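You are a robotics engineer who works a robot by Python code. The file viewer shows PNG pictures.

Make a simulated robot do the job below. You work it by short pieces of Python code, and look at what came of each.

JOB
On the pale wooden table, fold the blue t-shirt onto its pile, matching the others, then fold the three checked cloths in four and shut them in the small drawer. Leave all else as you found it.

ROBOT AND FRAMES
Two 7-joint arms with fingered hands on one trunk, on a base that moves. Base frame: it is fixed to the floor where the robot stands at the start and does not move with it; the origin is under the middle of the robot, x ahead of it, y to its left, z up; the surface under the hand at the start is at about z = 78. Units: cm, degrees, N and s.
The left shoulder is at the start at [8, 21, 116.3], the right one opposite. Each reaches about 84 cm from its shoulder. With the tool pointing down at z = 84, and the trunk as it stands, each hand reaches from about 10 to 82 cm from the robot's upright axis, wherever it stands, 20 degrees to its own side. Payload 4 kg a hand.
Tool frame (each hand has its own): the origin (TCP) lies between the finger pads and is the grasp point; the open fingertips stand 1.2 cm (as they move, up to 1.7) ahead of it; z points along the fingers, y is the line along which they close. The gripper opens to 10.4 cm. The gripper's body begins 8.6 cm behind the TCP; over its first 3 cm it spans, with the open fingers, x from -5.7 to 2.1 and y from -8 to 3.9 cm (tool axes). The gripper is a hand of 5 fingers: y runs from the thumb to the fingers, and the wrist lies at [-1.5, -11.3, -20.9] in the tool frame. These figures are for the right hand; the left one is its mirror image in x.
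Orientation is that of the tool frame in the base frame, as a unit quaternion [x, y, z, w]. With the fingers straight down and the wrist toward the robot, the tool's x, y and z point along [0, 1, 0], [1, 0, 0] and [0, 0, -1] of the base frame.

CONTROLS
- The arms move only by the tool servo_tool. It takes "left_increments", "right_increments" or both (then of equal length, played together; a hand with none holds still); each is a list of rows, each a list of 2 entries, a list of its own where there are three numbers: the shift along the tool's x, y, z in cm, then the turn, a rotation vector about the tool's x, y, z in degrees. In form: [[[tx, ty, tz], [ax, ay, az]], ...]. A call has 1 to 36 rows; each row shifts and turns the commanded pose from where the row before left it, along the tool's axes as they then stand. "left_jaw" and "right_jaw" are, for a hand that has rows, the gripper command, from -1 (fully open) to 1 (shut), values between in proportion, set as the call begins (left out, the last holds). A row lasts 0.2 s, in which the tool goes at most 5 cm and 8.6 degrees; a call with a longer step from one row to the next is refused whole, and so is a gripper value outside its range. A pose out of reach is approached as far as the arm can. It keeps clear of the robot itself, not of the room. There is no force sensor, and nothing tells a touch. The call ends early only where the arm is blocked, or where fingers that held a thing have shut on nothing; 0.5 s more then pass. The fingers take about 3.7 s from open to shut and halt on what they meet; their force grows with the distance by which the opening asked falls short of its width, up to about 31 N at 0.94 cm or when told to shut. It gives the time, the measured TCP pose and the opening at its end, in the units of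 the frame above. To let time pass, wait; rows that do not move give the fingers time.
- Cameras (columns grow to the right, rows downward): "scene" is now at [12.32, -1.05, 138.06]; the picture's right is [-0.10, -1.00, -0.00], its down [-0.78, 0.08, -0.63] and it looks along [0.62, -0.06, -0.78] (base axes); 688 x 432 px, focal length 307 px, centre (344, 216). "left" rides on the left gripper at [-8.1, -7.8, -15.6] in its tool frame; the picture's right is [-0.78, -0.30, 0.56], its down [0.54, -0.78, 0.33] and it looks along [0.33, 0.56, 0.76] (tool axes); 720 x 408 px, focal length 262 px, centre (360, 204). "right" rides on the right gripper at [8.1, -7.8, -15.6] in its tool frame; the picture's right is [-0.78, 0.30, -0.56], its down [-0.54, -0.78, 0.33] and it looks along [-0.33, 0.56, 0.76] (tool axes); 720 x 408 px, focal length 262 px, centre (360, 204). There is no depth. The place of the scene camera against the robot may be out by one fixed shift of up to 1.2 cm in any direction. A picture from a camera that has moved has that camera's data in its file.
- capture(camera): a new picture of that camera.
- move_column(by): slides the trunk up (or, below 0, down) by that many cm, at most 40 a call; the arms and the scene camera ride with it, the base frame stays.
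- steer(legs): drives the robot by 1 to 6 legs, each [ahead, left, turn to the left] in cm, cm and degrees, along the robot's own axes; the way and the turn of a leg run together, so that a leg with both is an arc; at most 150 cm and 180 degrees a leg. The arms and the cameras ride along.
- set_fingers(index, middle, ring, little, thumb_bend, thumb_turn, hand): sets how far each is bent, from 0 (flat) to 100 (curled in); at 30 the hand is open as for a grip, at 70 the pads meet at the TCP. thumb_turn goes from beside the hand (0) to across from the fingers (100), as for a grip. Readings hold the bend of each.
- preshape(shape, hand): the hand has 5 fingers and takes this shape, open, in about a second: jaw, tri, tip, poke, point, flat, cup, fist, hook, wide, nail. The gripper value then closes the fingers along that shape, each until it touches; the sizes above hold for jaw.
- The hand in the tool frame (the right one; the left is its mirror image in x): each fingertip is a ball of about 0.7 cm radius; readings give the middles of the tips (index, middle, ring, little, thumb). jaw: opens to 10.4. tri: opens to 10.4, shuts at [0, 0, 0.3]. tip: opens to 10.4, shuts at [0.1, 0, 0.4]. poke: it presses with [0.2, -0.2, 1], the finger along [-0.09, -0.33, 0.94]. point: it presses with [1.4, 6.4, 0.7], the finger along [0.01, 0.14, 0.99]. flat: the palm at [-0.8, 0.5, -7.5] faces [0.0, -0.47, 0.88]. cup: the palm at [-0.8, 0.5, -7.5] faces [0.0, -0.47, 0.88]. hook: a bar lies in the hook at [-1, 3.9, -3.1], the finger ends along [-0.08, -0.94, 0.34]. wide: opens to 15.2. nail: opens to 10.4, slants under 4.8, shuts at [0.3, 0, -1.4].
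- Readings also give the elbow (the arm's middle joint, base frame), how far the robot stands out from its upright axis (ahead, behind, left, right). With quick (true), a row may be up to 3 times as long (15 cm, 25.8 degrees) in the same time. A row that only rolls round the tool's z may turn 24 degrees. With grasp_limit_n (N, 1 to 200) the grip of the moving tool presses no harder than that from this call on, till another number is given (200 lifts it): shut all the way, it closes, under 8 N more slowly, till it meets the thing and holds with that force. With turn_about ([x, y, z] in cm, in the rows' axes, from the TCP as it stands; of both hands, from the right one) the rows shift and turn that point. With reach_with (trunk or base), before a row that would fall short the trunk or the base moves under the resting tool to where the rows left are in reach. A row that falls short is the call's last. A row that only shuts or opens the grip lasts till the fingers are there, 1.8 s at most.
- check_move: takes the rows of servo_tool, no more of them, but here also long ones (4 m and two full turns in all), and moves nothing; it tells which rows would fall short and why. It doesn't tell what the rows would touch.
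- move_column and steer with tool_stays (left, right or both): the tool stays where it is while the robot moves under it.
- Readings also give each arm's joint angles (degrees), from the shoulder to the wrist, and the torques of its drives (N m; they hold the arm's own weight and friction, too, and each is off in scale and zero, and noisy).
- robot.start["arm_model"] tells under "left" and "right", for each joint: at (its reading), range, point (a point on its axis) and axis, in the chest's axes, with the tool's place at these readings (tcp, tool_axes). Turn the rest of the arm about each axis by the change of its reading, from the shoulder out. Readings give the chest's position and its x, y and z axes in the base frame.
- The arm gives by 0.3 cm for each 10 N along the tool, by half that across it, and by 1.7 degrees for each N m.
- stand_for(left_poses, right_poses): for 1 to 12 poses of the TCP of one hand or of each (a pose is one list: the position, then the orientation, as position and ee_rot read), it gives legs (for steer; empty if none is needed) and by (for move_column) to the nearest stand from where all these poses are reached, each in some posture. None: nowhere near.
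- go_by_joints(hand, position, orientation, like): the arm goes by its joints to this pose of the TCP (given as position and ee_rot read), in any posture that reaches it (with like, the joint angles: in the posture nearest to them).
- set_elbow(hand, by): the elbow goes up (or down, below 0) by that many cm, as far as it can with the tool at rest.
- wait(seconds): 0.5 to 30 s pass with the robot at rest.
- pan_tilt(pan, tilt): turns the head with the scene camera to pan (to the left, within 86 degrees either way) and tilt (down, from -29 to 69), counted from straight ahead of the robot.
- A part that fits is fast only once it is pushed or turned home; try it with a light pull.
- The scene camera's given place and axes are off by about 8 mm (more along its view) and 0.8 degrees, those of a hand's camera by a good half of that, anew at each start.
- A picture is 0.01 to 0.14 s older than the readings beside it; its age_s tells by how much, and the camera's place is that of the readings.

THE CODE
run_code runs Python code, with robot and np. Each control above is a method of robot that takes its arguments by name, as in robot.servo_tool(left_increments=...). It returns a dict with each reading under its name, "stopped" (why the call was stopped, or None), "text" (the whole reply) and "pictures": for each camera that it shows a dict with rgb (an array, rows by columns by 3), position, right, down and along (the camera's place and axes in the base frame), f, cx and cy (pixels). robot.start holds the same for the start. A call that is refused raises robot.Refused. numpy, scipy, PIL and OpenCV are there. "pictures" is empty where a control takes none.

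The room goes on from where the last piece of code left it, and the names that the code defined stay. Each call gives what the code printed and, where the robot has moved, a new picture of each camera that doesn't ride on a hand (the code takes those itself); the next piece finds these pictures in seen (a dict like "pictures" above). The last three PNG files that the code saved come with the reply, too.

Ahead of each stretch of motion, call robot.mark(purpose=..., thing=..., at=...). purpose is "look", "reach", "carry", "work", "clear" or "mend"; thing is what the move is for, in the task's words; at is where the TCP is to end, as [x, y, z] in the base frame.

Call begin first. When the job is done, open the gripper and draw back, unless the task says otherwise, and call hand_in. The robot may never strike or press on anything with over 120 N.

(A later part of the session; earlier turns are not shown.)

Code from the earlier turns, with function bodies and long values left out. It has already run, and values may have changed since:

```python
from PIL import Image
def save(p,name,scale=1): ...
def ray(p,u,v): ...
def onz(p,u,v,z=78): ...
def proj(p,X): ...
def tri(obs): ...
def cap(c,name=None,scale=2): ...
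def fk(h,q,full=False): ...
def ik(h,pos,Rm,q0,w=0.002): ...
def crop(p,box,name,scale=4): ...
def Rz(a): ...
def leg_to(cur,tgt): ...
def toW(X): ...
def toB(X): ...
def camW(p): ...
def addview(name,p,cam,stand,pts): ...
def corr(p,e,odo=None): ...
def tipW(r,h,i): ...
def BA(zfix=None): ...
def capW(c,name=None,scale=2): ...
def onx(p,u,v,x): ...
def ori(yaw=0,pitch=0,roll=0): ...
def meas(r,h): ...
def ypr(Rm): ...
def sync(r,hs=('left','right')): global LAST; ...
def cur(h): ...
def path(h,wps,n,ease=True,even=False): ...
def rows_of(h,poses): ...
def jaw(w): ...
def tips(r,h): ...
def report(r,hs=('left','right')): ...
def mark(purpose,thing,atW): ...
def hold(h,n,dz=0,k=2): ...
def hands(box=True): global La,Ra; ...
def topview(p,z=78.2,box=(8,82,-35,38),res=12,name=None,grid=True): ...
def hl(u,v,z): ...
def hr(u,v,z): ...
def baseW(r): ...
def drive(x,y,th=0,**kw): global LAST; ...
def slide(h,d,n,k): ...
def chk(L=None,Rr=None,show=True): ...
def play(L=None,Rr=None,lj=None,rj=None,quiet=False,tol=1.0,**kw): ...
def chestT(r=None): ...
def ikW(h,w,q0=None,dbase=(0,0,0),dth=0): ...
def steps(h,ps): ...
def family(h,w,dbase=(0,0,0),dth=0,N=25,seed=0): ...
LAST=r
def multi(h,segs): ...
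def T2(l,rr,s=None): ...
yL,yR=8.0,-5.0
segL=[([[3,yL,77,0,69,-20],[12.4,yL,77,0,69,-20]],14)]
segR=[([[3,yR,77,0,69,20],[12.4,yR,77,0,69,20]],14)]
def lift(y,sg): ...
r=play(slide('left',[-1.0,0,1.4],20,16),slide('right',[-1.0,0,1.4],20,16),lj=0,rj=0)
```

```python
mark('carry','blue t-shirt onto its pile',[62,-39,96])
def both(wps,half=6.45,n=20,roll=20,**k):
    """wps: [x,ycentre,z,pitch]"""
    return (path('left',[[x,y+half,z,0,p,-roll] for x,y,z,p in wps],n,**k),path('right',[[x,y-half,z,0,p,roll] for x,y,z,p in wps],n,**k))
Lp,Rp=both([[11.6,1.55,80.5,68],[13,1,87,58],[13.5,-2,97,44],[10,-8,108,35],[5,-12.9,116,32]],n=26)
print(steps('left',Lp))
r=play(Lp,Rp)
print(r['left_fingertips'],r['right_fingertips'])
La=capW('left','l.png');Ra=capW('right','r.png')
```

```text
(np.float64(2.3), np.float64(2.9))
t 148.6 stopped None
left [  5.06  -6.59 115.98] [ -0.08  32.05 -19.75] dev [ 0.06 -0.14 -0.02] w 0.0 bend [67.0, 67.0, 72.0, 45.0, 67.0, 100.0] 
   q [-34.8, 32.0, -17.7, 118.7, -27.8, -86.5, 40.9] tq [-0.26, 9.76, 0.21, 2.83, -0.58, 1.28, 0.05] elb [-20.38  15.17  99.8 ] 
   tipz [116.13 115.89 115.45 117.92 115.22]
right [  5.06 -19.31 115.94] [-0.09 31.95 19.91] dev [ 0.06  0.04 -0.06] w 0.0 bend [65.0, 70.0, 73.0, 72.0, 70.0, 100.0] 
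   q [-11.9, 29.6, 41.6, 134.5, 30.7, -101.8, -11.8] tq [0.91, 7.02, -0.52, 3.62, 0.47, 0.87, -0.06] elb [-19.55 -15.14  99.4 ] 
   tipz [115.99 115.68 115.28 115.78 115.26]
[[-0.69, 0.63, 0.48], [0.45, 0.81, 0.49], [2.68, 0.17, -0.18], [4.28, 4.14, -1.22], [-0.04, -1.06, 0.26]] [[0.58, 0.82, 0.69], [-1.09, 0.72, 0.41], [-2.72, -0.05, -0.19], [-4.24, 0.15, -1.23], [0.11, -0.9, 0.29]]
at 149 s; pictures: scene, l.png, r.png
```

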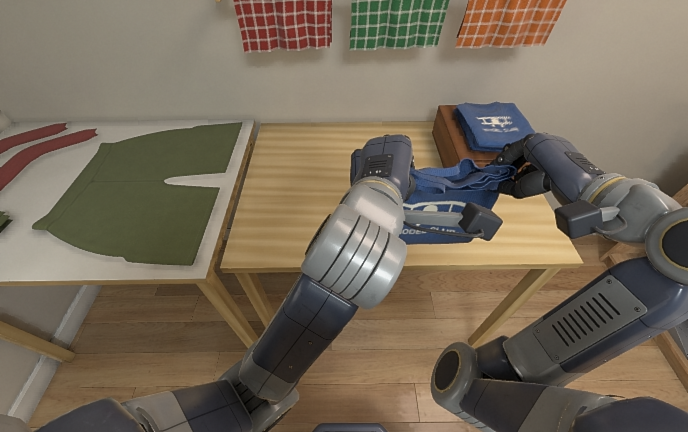

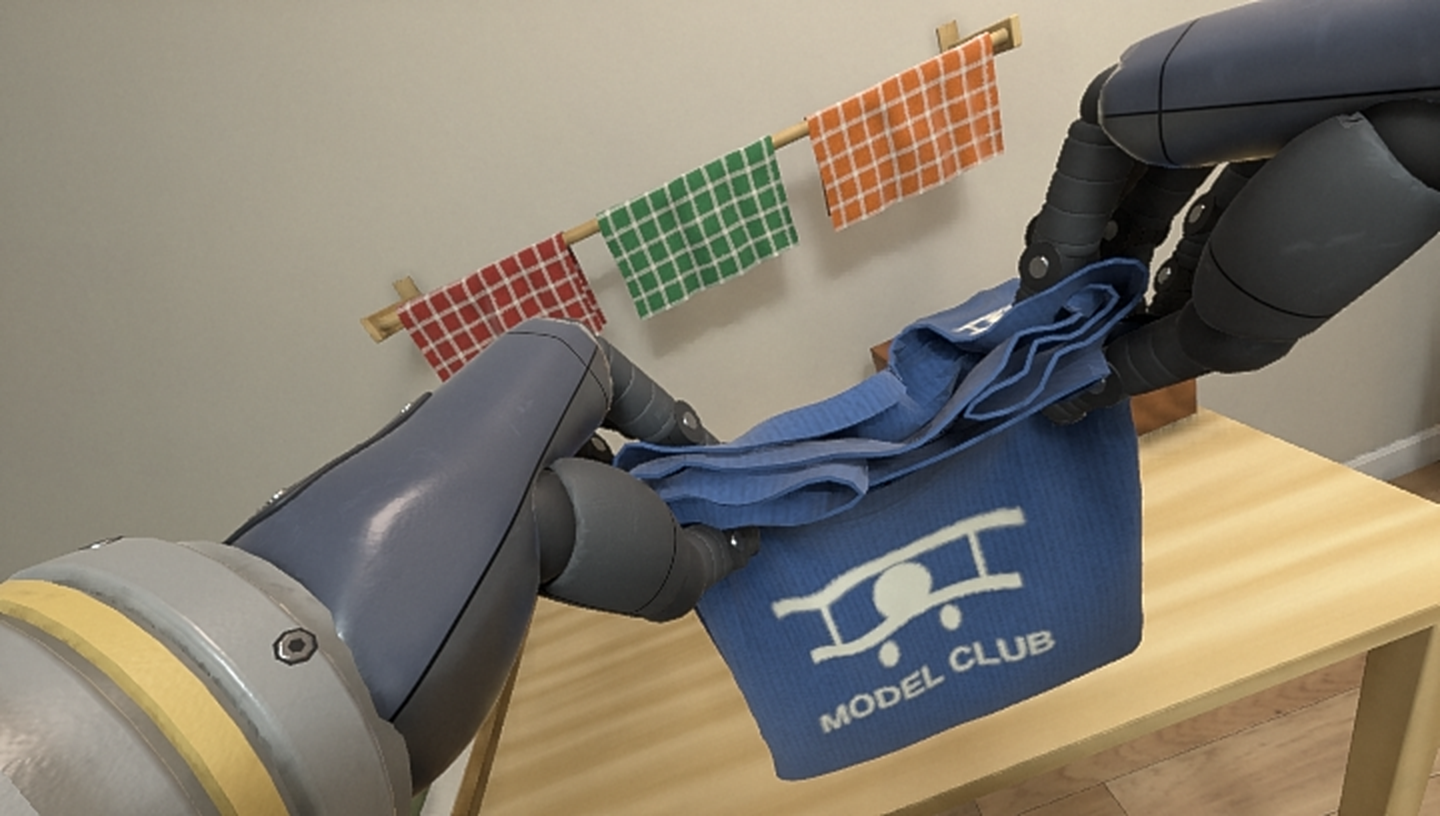

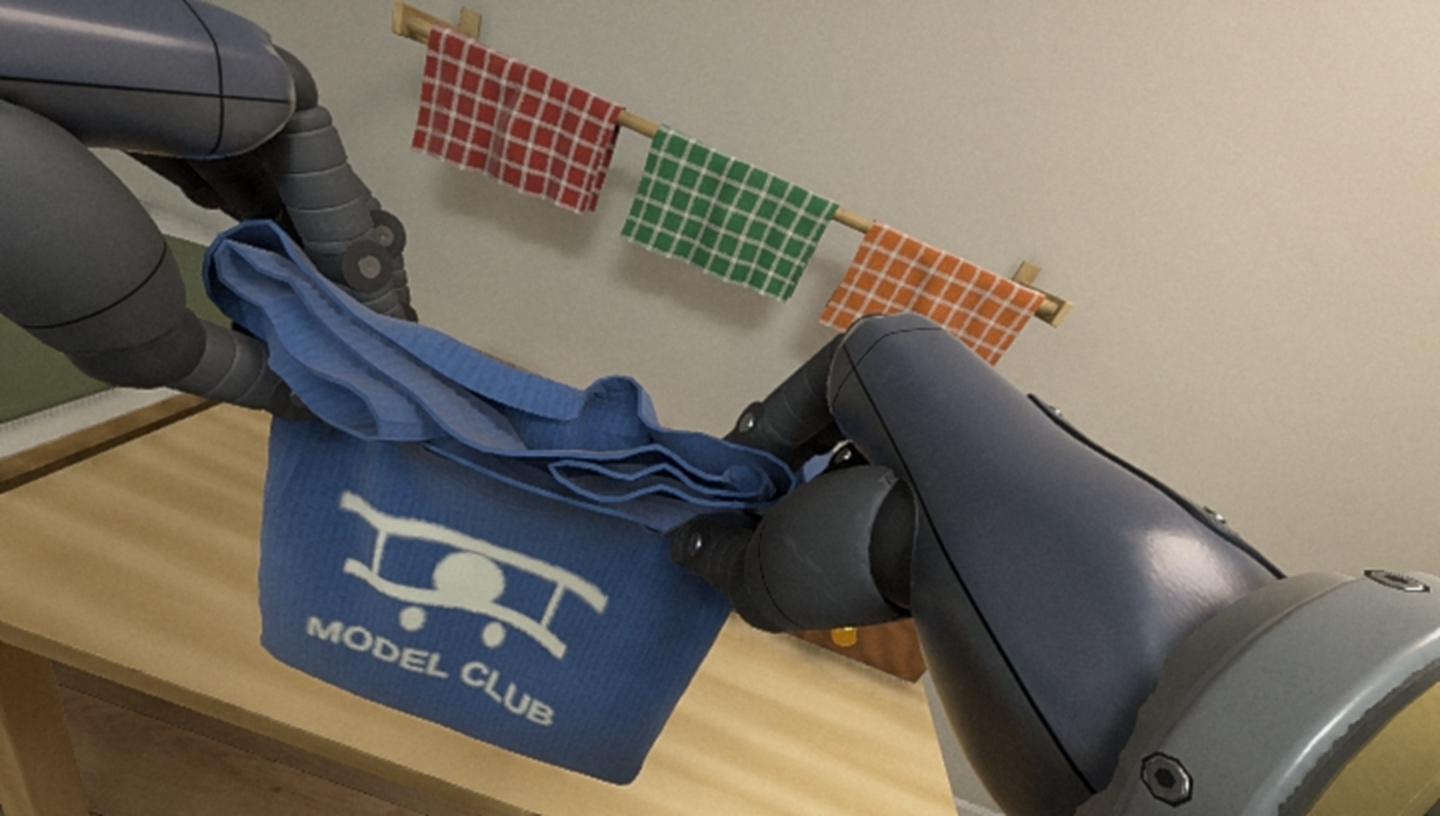

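```python
print('BL',T2((780,775),(265,645)),'BR',T2((1138,648),(632,782)))
b=baseW(LAST);tb=np.array([-4.5,-31.]);d=tb-b[:2]
lay=[[43.5,-45.5,113,30],[50.5,-45.5,109.5,24],[56.5,-45.5,104.5,17],[60.5,-45.5,99.5,10],[62,-45.5,96.5,6],[66,-45.5,96,6],[62,-45.5,102,15]]
Lp,Rp=both([[x-d[0],y-d[1],z,p] for x,y,z,p in lay],n=30)
if chk(Lp,Rp):
    r=drive(tb[0],tb[1],0);report(r)
    La=capW('left','l.png');Ra=capW('right','r.png');S=capW('scene')
```

```text
BL (array([ 5.88, -2.78, 98.75]), np.float64(1.4)) BR (array([  5.7 , -21.8 ,  98.55]), np.float64(0.5))
every row is in reach
base [ -4.54 -32.01  -0.4 ] None
t 155.1 stopped None
left [ 40.99 -40.91 115.92] [ -0.42  31.96 -20.13] dev [0. 0. 0.] w 0.0 bend [67.0, 67.0, 72.0, 45.0, 67.0, 100.0] 
   q [-34.7, 31.9, -17.6, 118.7, -27.6, -86.2, 41.2] tq [-0.48, 9.4, 0.53, 3.95, -0.61, 1.29, -0.06] elb [ 15.59 -18.84  99.7 ] 
   tipz [116.07 115.83 115.37 117.83 115.16]
right [ 40.85 -53.65 115.89] [-0.56 31.75 19.98] dev [0. 0. 0.] w 0.0 bend [65.0, 70.0, 73.0, 72.0, 70.0, 100.0] 
   q [-11.8, 29.7, 41.6, 134.4, 30.8, -101.8, -11.9] tq [0.82, 6.86, -0.17, 4.43, 0.58, 0.83, -0.05] elb [ 16.27 -49.17  99.4 ] 
   tipz [115.94 115.62 115.23 115.72 115.22]
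at 156 s; pictures: scene, l.png, r.png
```

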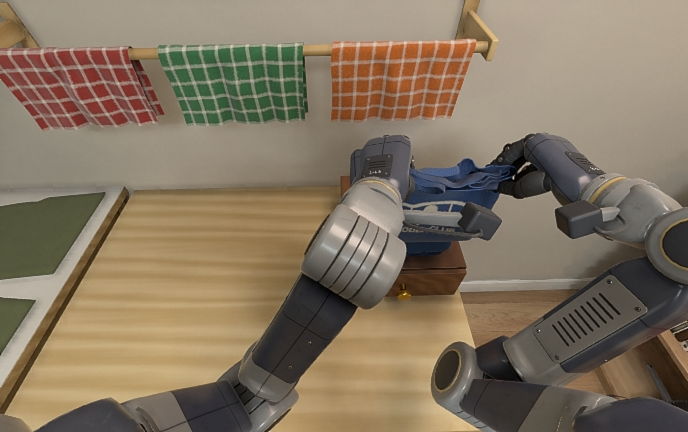

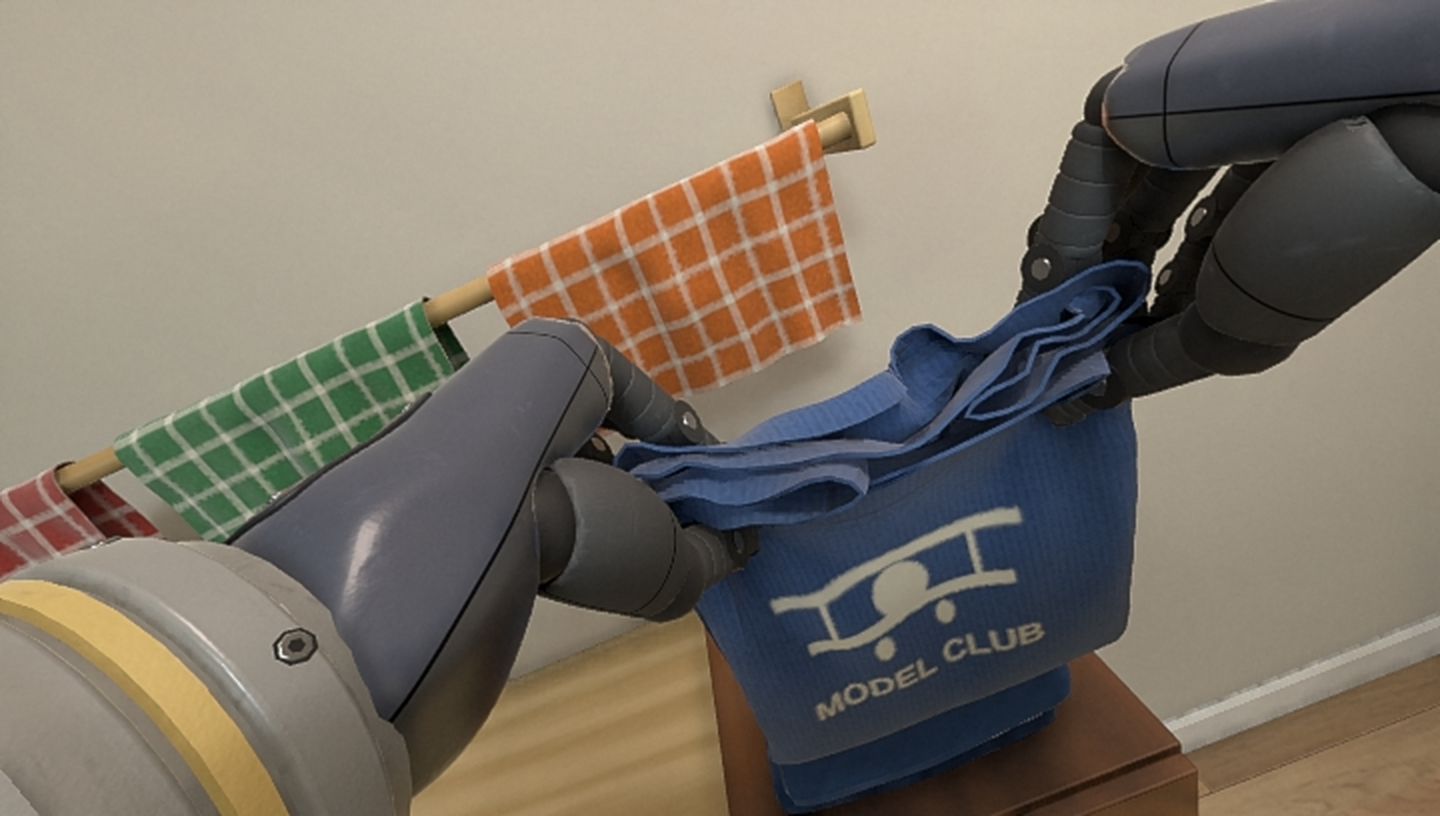

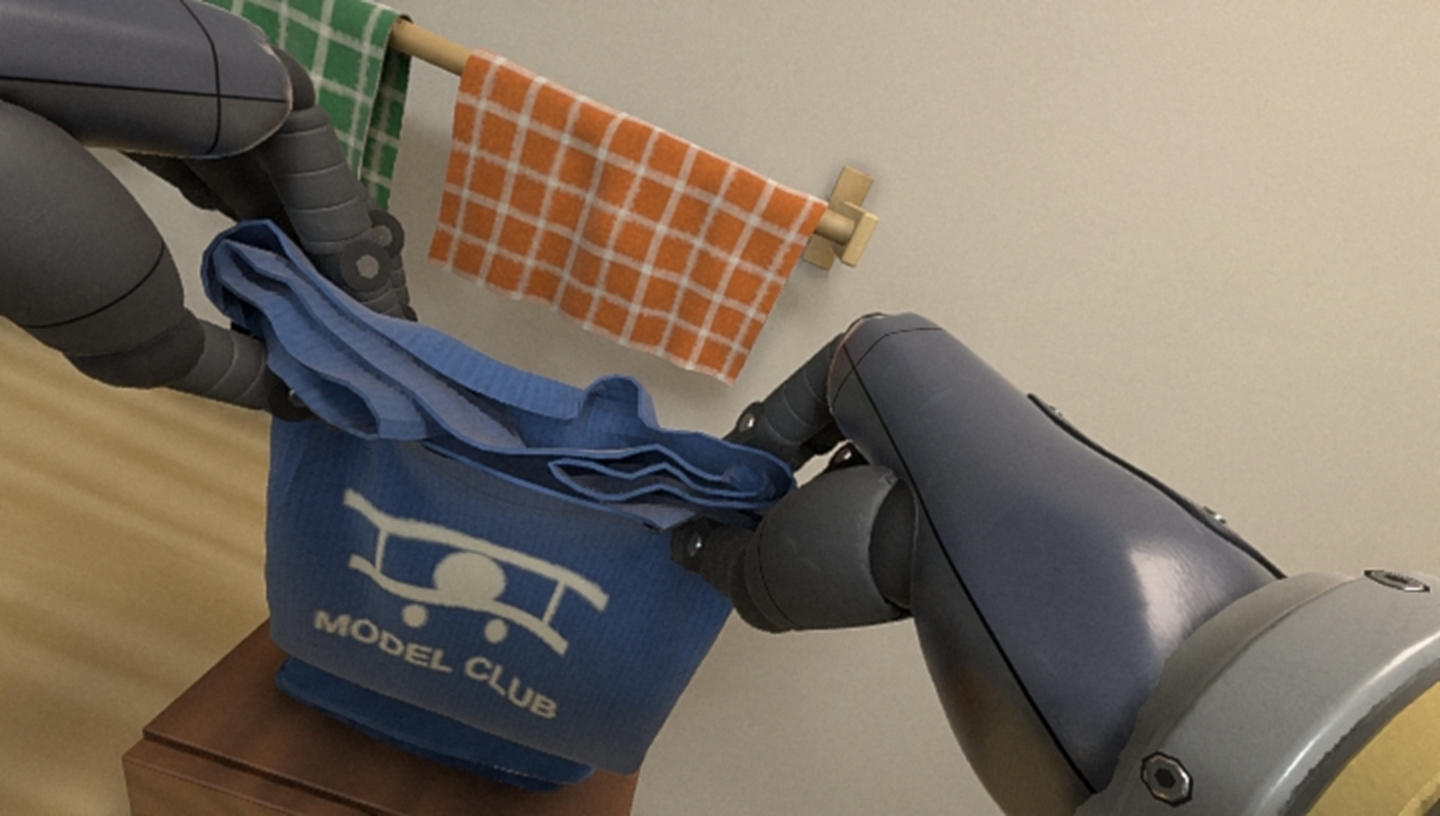

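```python
print('boxFL',onz(Ra,62,378.5,88.8),'boxFR',onz(La,598.5,384,88.8),onz(S,467,267,88.8))
print('pile FL',T2((778,790),(281,680)),'FR',T2((1068,685),(597,768)))
print('hang BL',T2((778,760),(274,640)),'BR',T2((1126,632),(636,772)))
print('orange BR',T2((862,319),(734,383)),'TL',T2((487,270),(470,52)),'TR',T2((814,121),(828,204)))
a=topview(La,92.3,(34,56,-62,-28),22);b_=topview(Ra,92.3,(34,56,-62,-28),22)
Image.fromarray(np.hstack([a,b_])).save('t2.png')
Srail=S
```

```text
boxFL [ 39.85 -31.43  88.8 ] boxFR [ 40.2  -58.03  88.8 ] [ 41.63 -58.58  88.8 ]
pile FL (array([ 45.1 , -35.4 ,  91.04]), np.float64(5.1)) FR (array([ 46.34, -55.21,  89.53]), np.float64(1.8))
hang BL (array([ 41.93, -37.48,  99.39]), np.float64(3.2)) BR (array([ 41.73, -56.09,  99.25]), np.float64(2.0))
orange BR (array([ 64.53, -54.4 , 111.43]), np.float64(0.4)) TL (array([ 62.21, -30.97, 125.96]), np.float64(1.3)) TR (array([ 64.84, -55.21, 126.16]), np.float64(0.8))
at 156 s; pictures: t2.png
```

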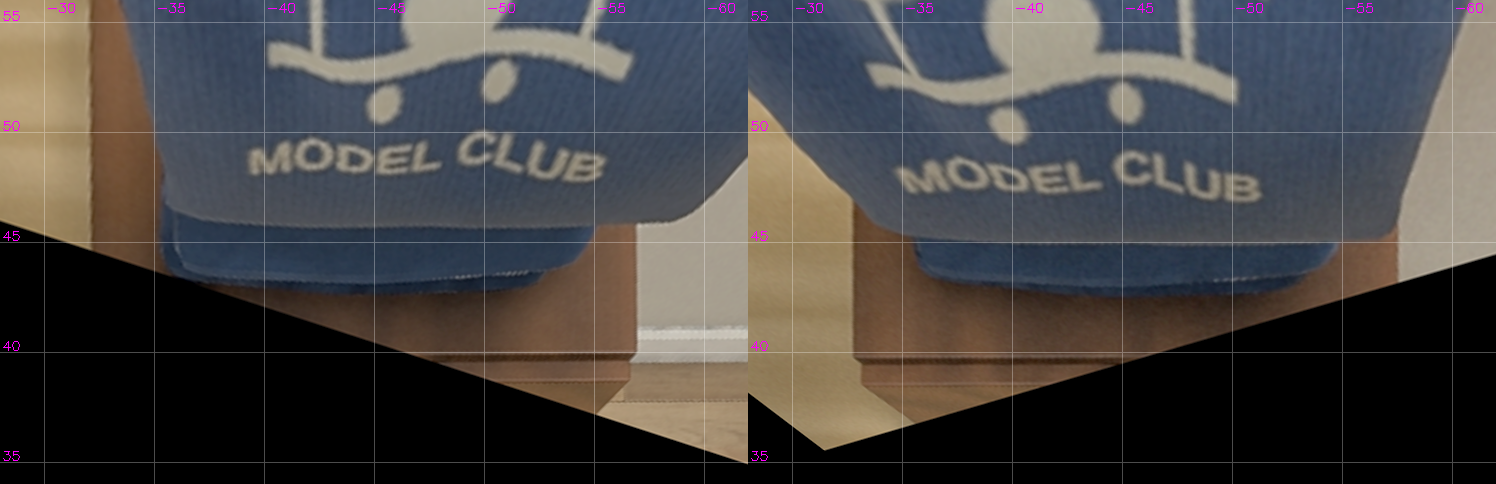

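```python
y0=-45.7
Lp,Rp=both([[42.8,y0,113,31],[43.8,y0,110.9,30],[47,y0,109.4,27],[51,y0,106.8,23],[55.3,y0,103.3,18]],half=6.4,n=18)
r=play(Lp,Rp)
La=capW('left','l.png');Ra=capW('right','r.png')
a=topview(La,93.3,(34,62,-62,-28),22);b_=topview(Ra,93.3,(34,62,-62,-28),22)
Image.fromarray(np.hstack([a,b_])).save('t2.png')
```

```text
t 163.7 stopped None
left [ 55.27 -39.19 103.35] [  0.13  18.15 -19.99] dev [-0.03  0.11  0.05] w 0.0 bend [68.0, 67.0, 72.0, 45.0, 67.0, 100.0] 
   q [-22.7, 34.7, -8.7, 87.9, -8.3, -65.3, 36.4] tq [-0.42, 11.32, 0.17, 5.81, -0.35, 1.27, 0.04] elb [ 18.04 -16.98 100.5 ] 
   tipz [103.31 103.02 102.69 104.34 102.72]
right [ 55.27 -52.   103.34] [ 0.22 18.09 20.02] dev [-0.03  0.1   0.04] w 0.0 bend [65.0, 70.0, 73.0, 72.0, 70.0, 100.0] 
   q [-15.9, 33.4, 36.6, 97.1, 17.5, -79.0, -17.4] tq [0.32, 9.24, -0.83, 7.47, 0.54, 0.77, -0.06] elb [ 17.51 -47.99 100.3 ] 
   tipz [103.17 102.84 102.61 103.11 102.84]
at 164 s; pictures: scene, l.png, r.png, t2.png
```

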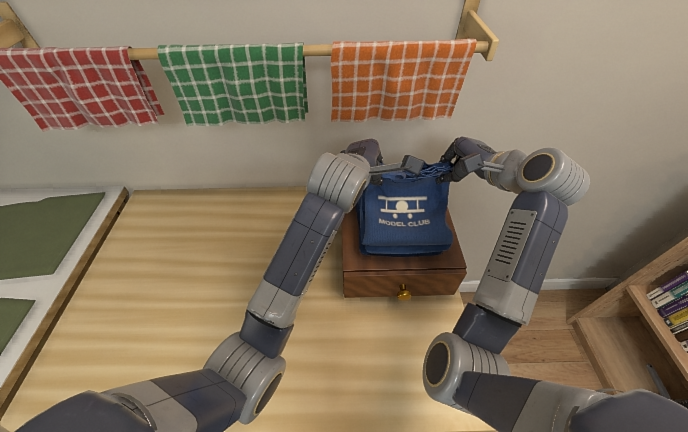

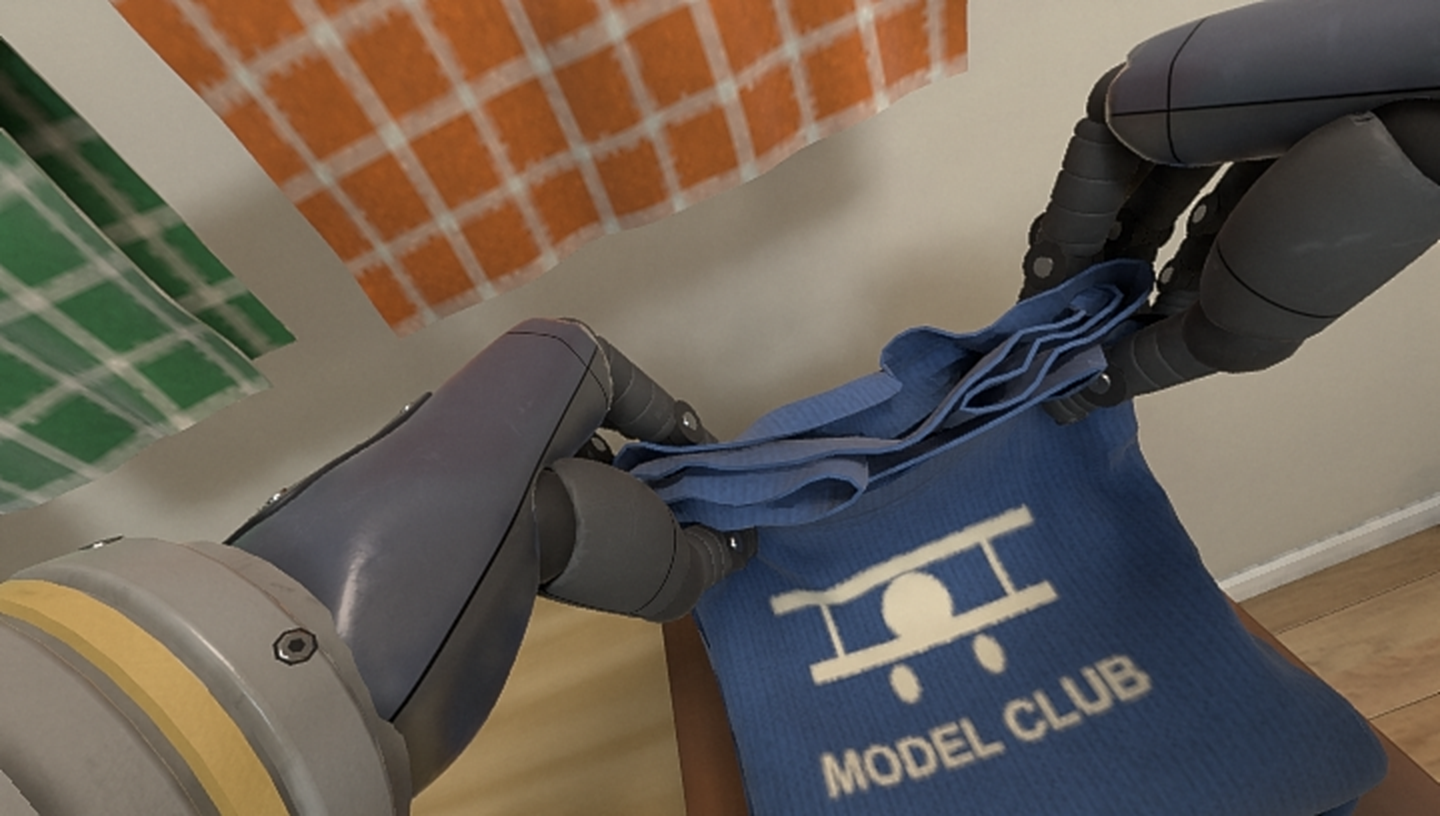

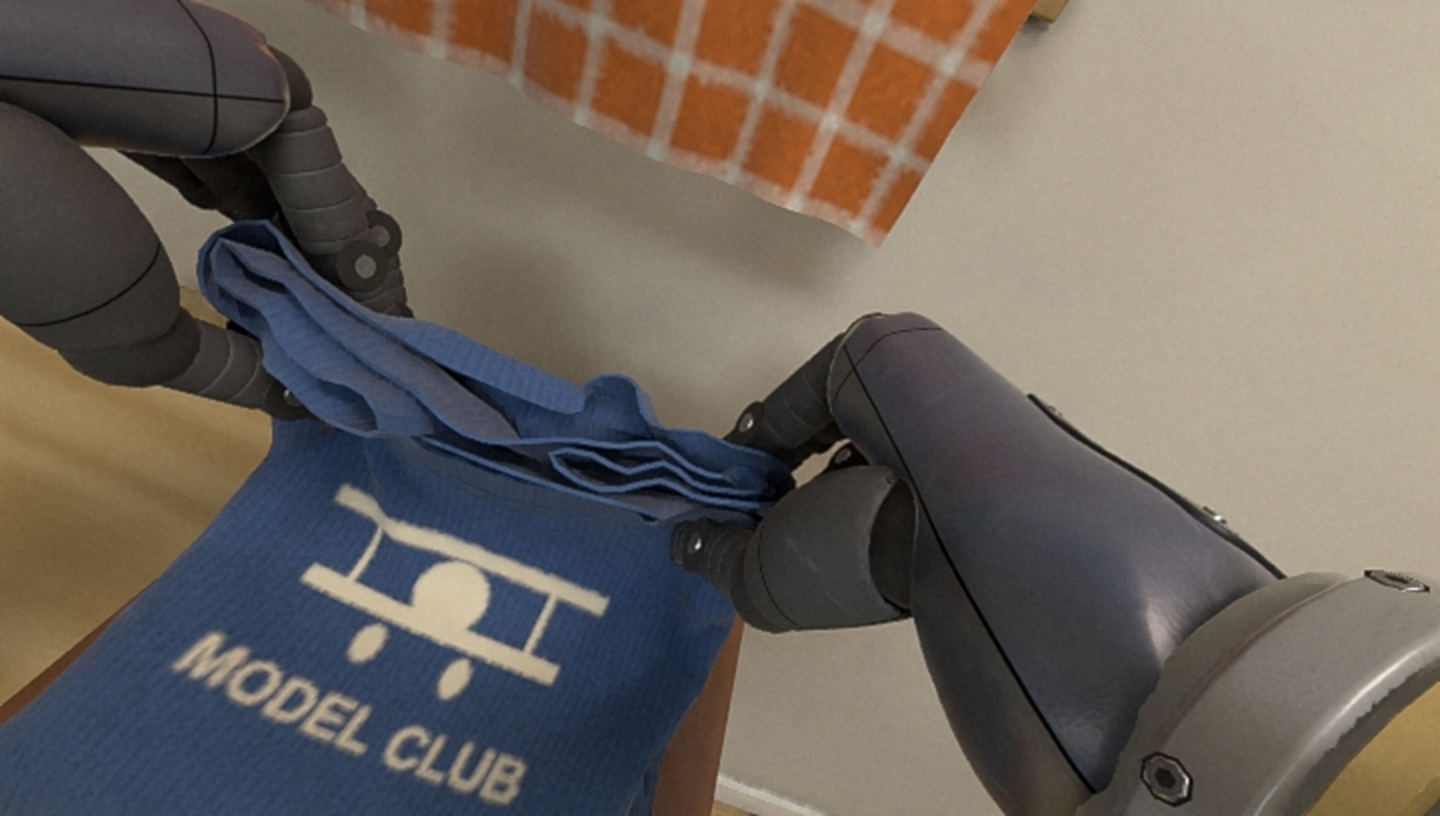

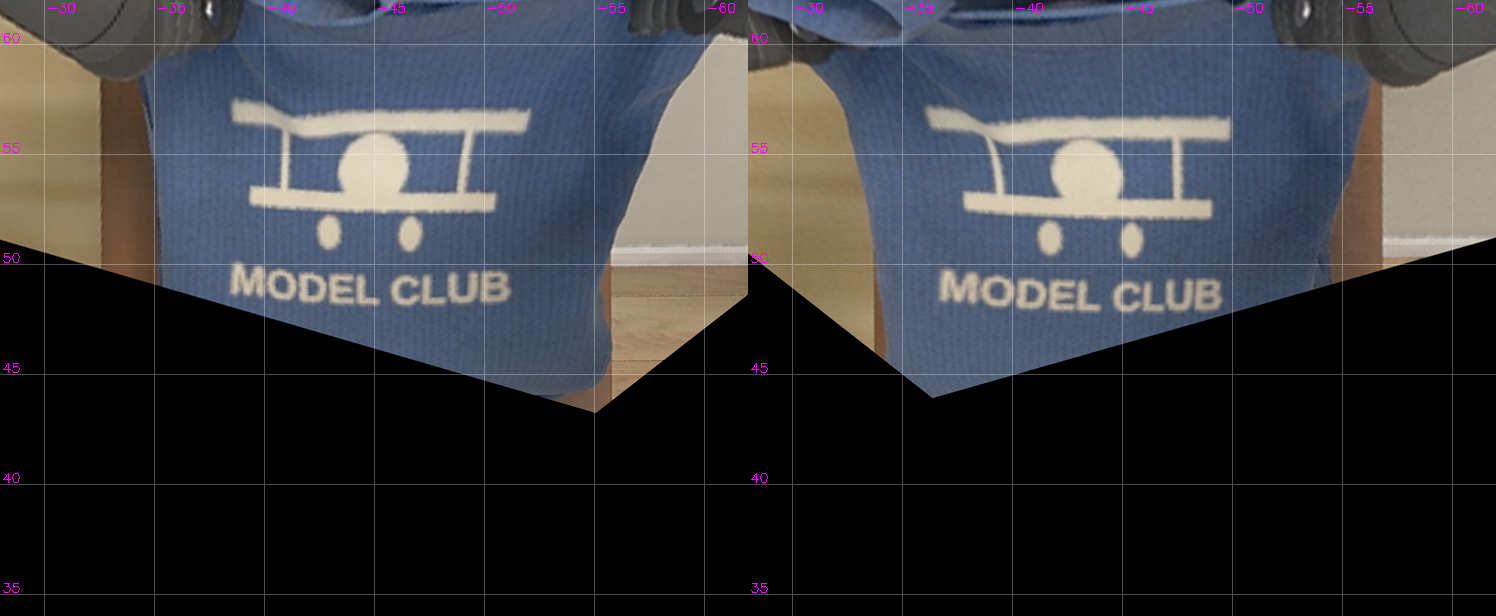

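```python
Lp,Rp=both([[58.8,y0-0.1,99.7,11],[61.5,y0-0.2,96.6,3]],half=6.45,n=10)
r=play(Lp,Rp)
print(tips(r,'left'),tips(r,'right'))
La=capW('left','l.png');Ra=capW('right','r.png');S=capW('scene')
crop(S,(320,140,490,310),'c1.png',6)
```

```text
t 166.6 stopped None
left [ 61.52 -39.4   96.64] [  0.08   3.24 -19.88] dev [0.02 0.05 0.04] w 0.0 bend [68.0, 67.0, 72.0, 45.0, 67.0, 100.0] 
   q [-20.4, 48.2, -5.1, 58.7, 1.8, -62.3, 32.1] tq [-0.14, 14.08, 0.24, 6.02, -0.22, 1.05, -0.01] elb [ 23.44 -18.47 104.8 ] 
   tipz [96.47 96.07 95.91 96.57 96.26]
right [ 61.47 -52.34  96.73] [-0.27  3.21 19.98] dev [-0.03  0.01  0.13] w 0.0 bend [65.0, 70.0, 73.0, 72.0, 70.0, 100.0] 
   q [-9.3, 46.3, 32.7, 68.4, 7.0, -76.1, -15.6] tq [0.57, 12.32, -0.78, 7.98, 0.45, 0.68, -0.09] elb [ 23.35 -48.94 104.3 ] 
   tipz [96.33 96.01 95.98 96.45 96.45]
[[ 61.98 -40.25  96.47]
 [ 62.36 -39.14  96.07]
 [ 61.73 -36.82  95.91]
 [ 65.66 -34.96  96.57]
 [ 60.49 -39.42  96.26]] [[ 62.32 -51.56  96.33]
 [ 62.23 -53.16  96.01]
 [ 61.45 -54.96  95.98]
 [ 61.62 -56.74  96.45]
 [ 60.59 -52.13  96.45]]
at 167 s; pictures: scene, l.png, r.png, c1.png
```

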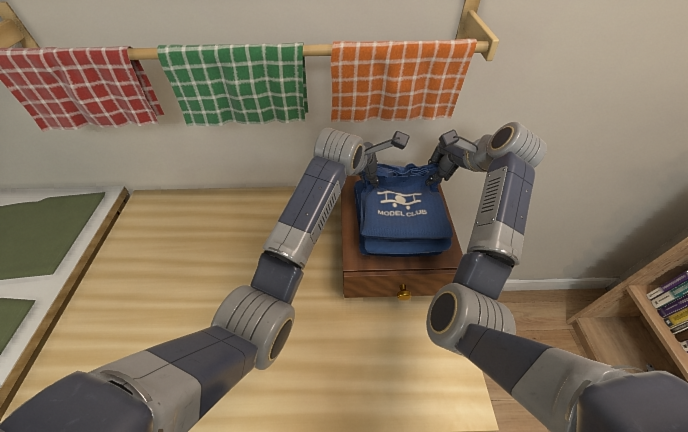

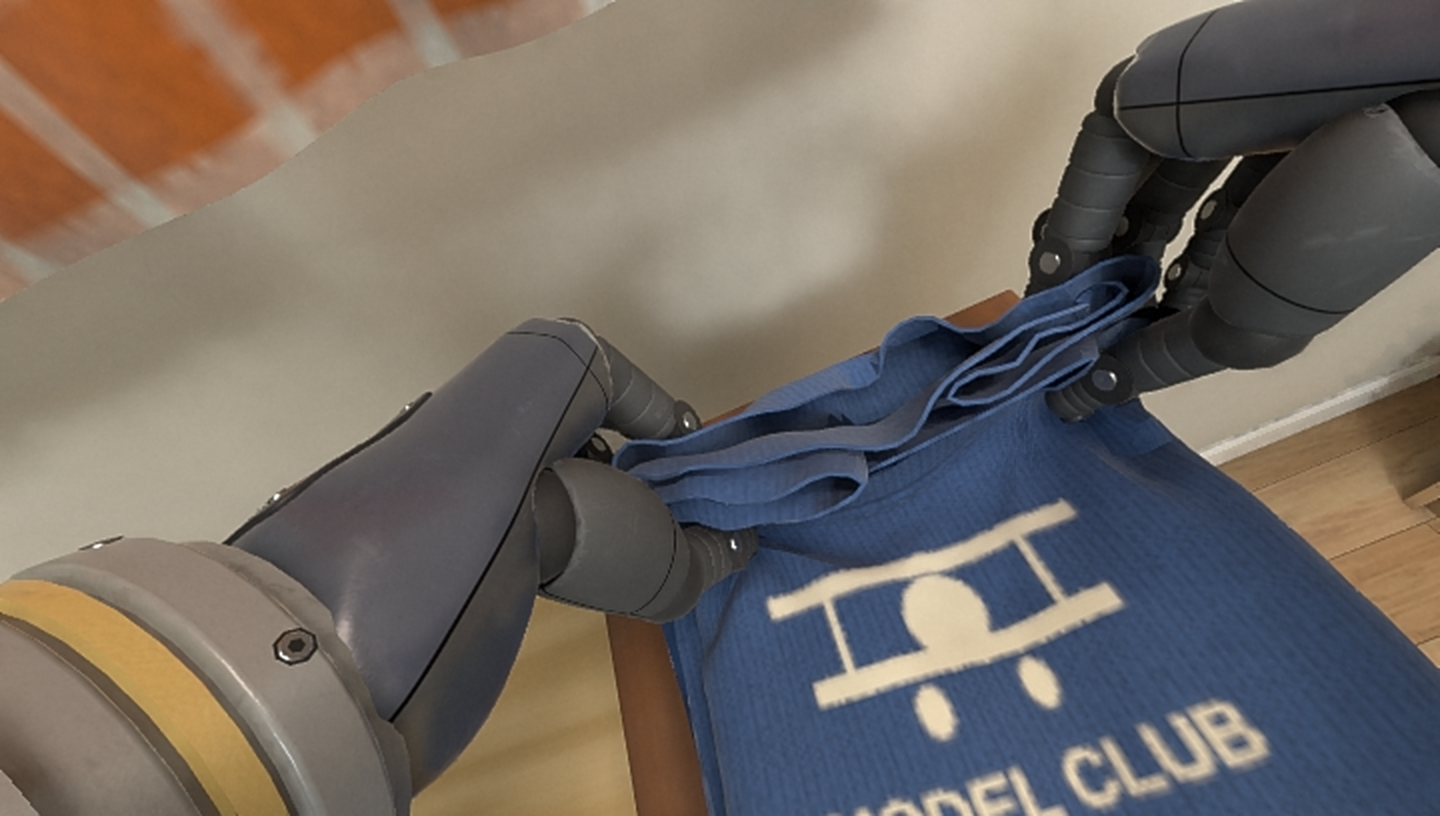

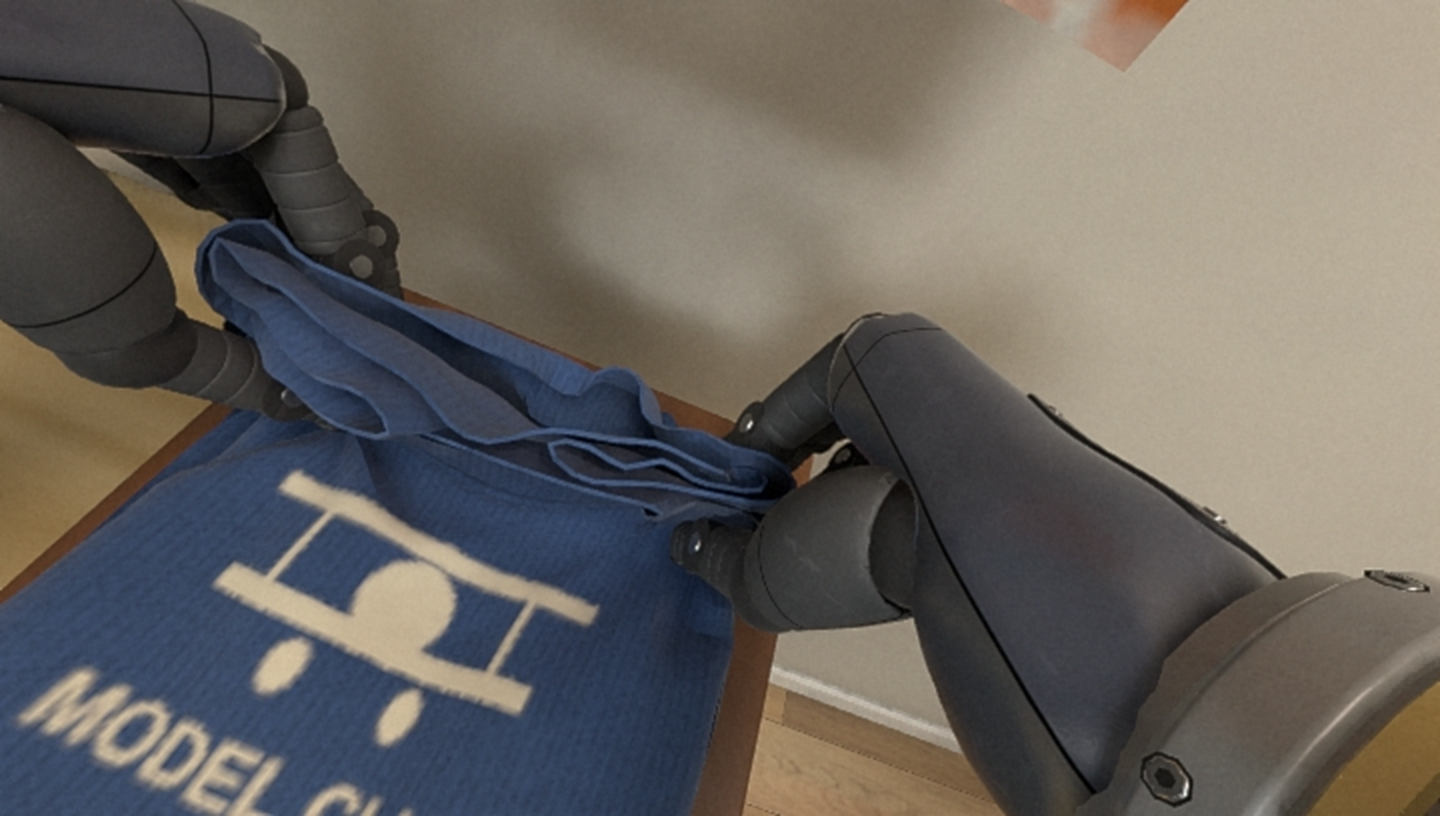

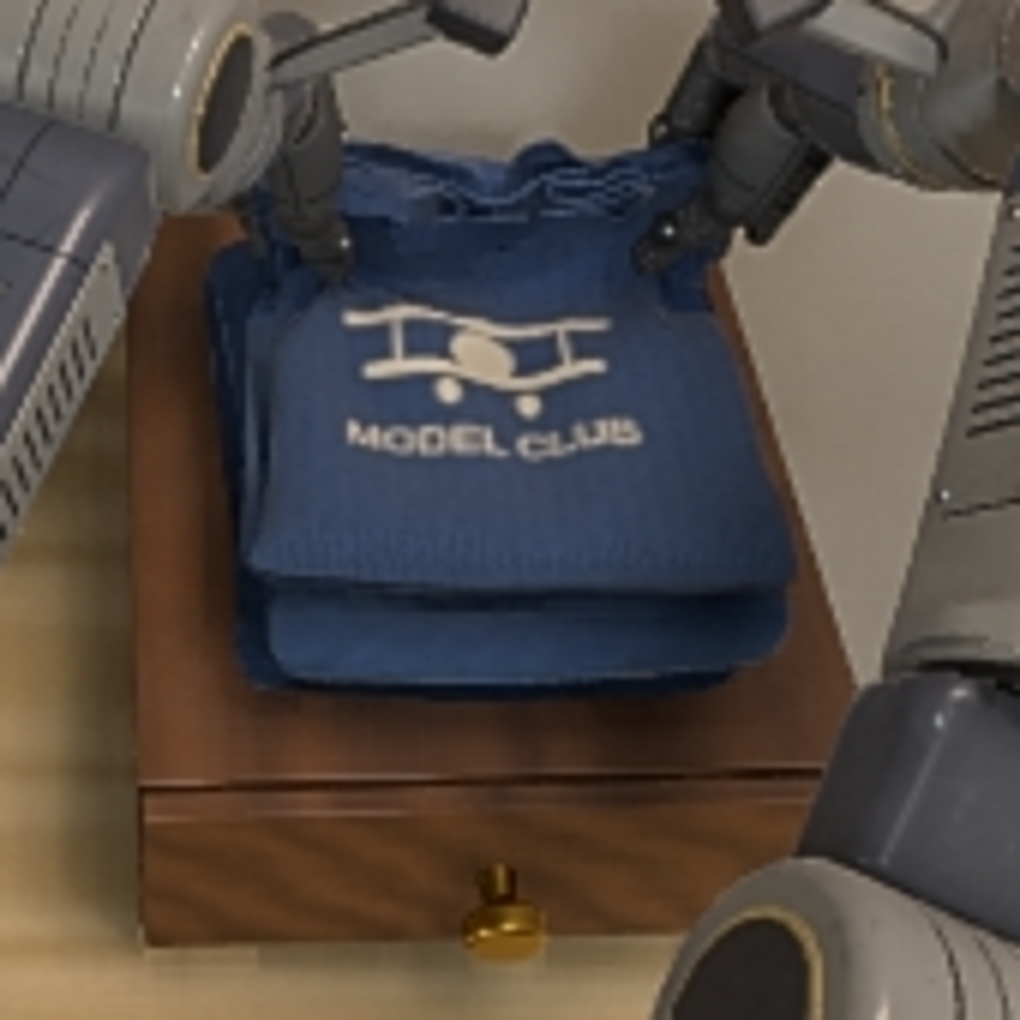

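```python
sc=lambda u,v,z:onz(S,320+u/6,140+v/6,z)
print('my front',sc(262,575,93.8),sc(520,595,93.8),sc(790,575,93.8))
print('pile front',sc(285,672,92),sc(520,682,92),sc(775,650,92))
print('box',sc(141,820,88.8),sc(141,785,88.8))
print('M',tri([(S,320+352/6,140+440/6),(Ra,22/2,722/2)]),'B',tri([(S,320+640/6,140+440/6),(La,1265/2,745/2)]))
print('wingL',tri([(S,320+345/6,140+318/6),(La,770/2,608/2),(Ra,288/2,484/2)]),'wingR',tri([(S,320+610/6,140+325/6),(La,1072/2,508/2),(Ra,597/2,614/2)]))
```

```text
my front [ 46.87 -36.11  93.8 ] [ 45.82 -45.26  93.8 ] [ 46.51 -55.05  93.8 ]
pile front [ 43.88 -36.85  92.  ] [ 43.31 -45.17  92.  ] [ 44.5  -54.51  92.  ]
box [ 39.8  -31.62  88.8 ] [ 41.21 -31.63  88.8 ]
M (array([ 50.91, -39.42,  96.56]), [array([-0.27, -0.24]), array([0.77, 1.67])]) B (array([ 50.71, -49.84,  96.41]), [array([-0.39,  0.14]), array([ 1.91, -0.83])])
wingL (array([ 57.74, -39.77,  95.84]), [array([-0.27, -0.27]), array([1.46, 2.48]), array([ 1.88, -1.54])]) wingR (array([ 57.34, -50.02,  95.61]), [array([-0.46, -0.17]), array([0.41, 0.51]), array([1.36, 0.73])])
at 167 s; pictures: none, as the robot has not moved
```

```python
mark('mend','blue t-shirt, lay it in line with the pile',[59.2,-39.4,96.7])
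y0=-45.6
Lp,Rp=both([[58.5,y0,100.5,11],[54.5,y0,104.6,18],[49.5,y0,108.8,25],[45.5,y0,111.6,29],[43,y0,111.9,30]],half=6.45,n=14)
r=play(Lp,Rp,quiet=True)
La=capW('left');Ra=capW('right');Image.fromarray(np.hstack([La['rgb'],Ra['rgb']])).save('h0.png')
Lp,Rp=both([[43.2,y0,110.6,30],[46.2,y0,109.1,27],[50.2,y0,106.6,23],[54.3,y0,103.1,17],[57,y0,99.8,10],[59.1,y0,96.9,3]],half=6.45,n=18)
r=play(Lp,Rp)
La=capW('left');Ra=capW('right');S=capW('scene');Image.fromarray(np.hstack([La['rgb'],Ra['rgb']])).save('h.png')
crop(S,(320,140,490,310),'c1.png',6)
```

```text
t 174.6 stopped None
left [ 59.11 -39.09  96.95] [ -0.02   3.25 -20.13] dev [0.01 0.06 0.05] w 0.0 bend [68.0, 68.0, 72.0, 45.0, 67.0, 100.0] 
   q [-20.8, 44.1, -5.2, 66.5, 1.2, -65.9, 32.9] tq [-0.39, 13.91, 0.29, 5.98, -0.27, 1.04, 0.04] elb [ 21.84 -18.05 103.2 ] 
   tipz [96.79 96.38 96.21 96.86 96.6 ]
right [ 59.1  -52.    96.91] [ 0.13  3.28 19.96] dev [0.   0.05 0.01] w 0.0 bend [65.0, 70.0, 73.0, 72.0, 70.0, 100.0] 
   q [-11.1, 42.6, 33.2, 75.4, 8.1, -79.3, -15.1] tq [0.27, 11.42, -0.72, 7.7, 0.48, 0.64, -0.08] elb [ 21.83 -48.59 103.  ] 
   tipz [96.51 96.19 96.23 96.63 96.57]
at 175 s; pictures: scene, h0.png, h.png, c1.png
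```

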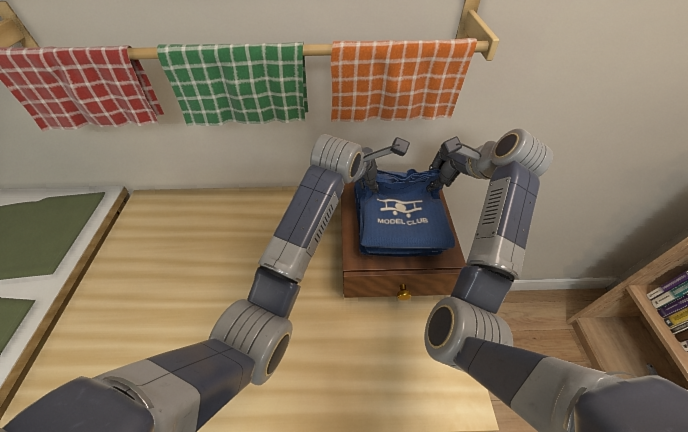

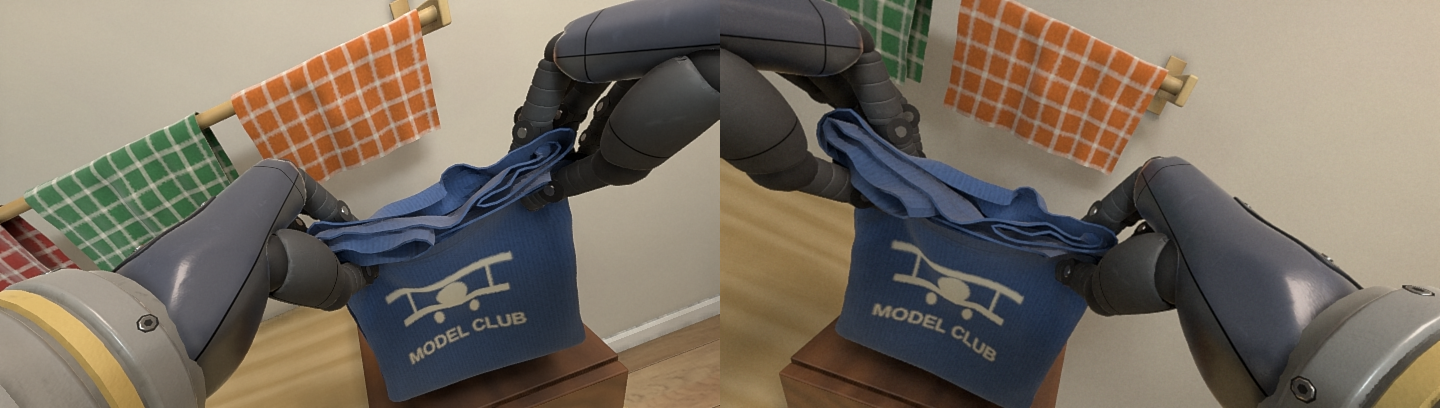

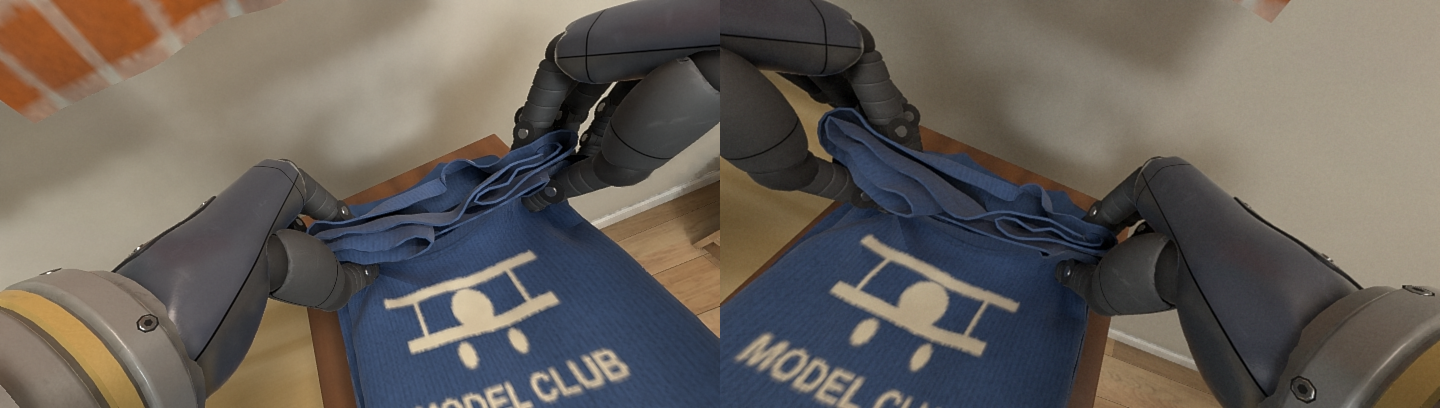

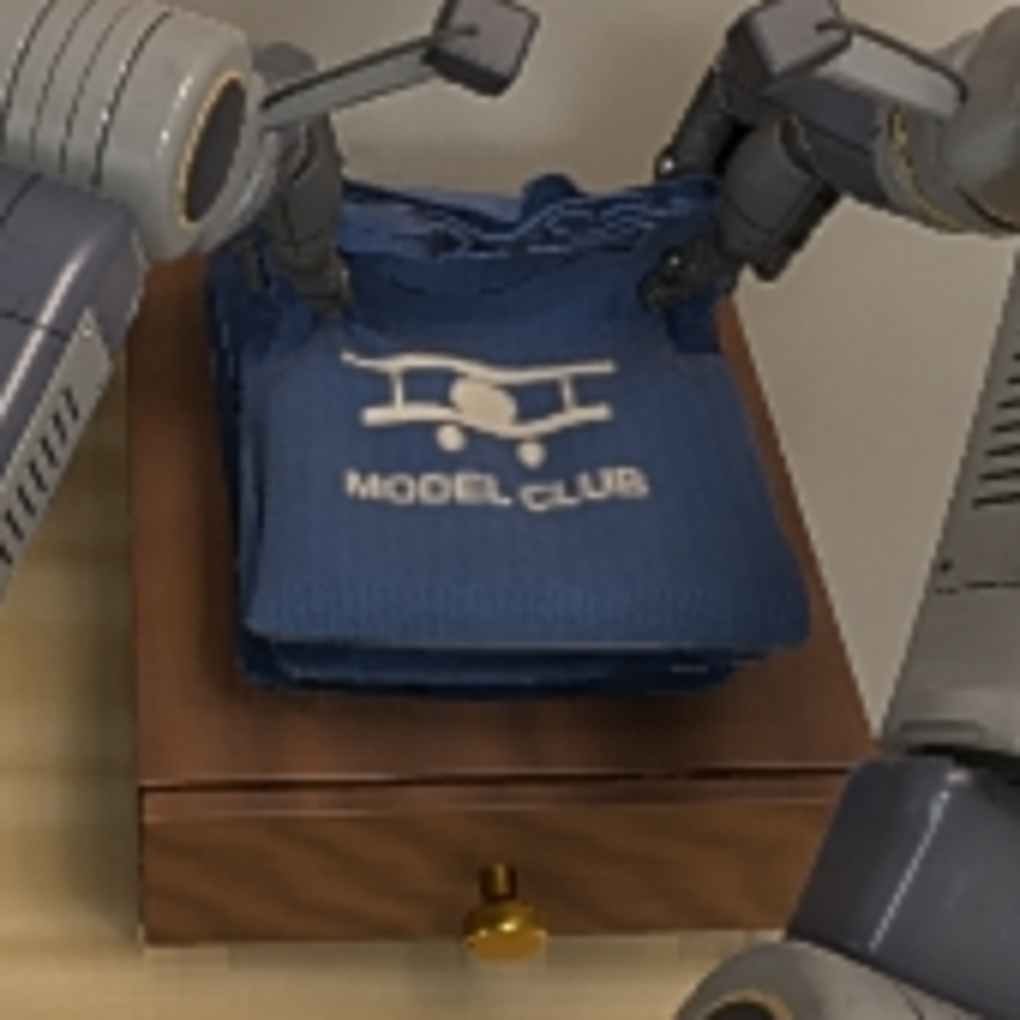

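```python
mark('clear','blue t-shirt',[64.6,-39.2,97.5])
Lp,Rp=both([[64.6,y0,97.5,10]],half=6.45,n=15,ease=False)
r=play(Lp,Rp,lj=8,rj=8)
print(tips(r,'left'),tips(r,'right'))
La=capW('left','l.png');Ra=capW('right','r.png');S=capW('scene')
crop(S,(320,130,490,300),'c1.png',6)
```

```text
t 178.3 stopped None
left [ 64.58 -39.09  97.53] [ -0.18   9.85 -19.66] dev [-0.02  0.06  0.03] w 7.99 bend [39.0, 40.0, 40.0, 40.0, 40.0, 99.0] 
   q [-19.5, 49.4, -5.5, 55.3, 0.3, -54.1, 30.6] tq [-0.37, 14.62, 0.01, 6.23, -0.13, 1.23, 0.02] elb [ 23.92 -18.35 105.2 ] 
   tipz [98.16 97.57 97.46 98.33 96.4 ]
right [ 64.67 -52.07  97.52] [-0.27 10.1  19.96] dev [ 0.07 -0.02  0.02] w 7.69 bend [39.0, 40.0, 39.0, 42.0, 41.0, 99.0] 
   q [-9.6, 47.7, 33.9, 64.8, 9.5, -67.8, -19.5] tq [0.35, 12.77, -0.9, 8.09, 0.57, 0.61, -0.1] elb [ 23.83 -48.69 104.8 ] 
   tipz [98.18 97.63 97.44 98.13 96.48]
[[ 69.28 -39.77  98.16]
 [ 69.32 -38.21  97.57]
 [ 69.36 -36.53  97.46]
 [ 69.45 -34.54  98.33]
 [ 59.95 -39.2   96.4 ]] [[ 69.31 -51.36  98.18]
 [ 69.48 -53.01  97.63]
 [ 69.5  -54.63  97.44]
 [ 69.11 -56.51  98.13]
 [ 59.93 -51.96  96.48]]
at 178 s; pictures: scene, l.png, r.png, c1.png
```

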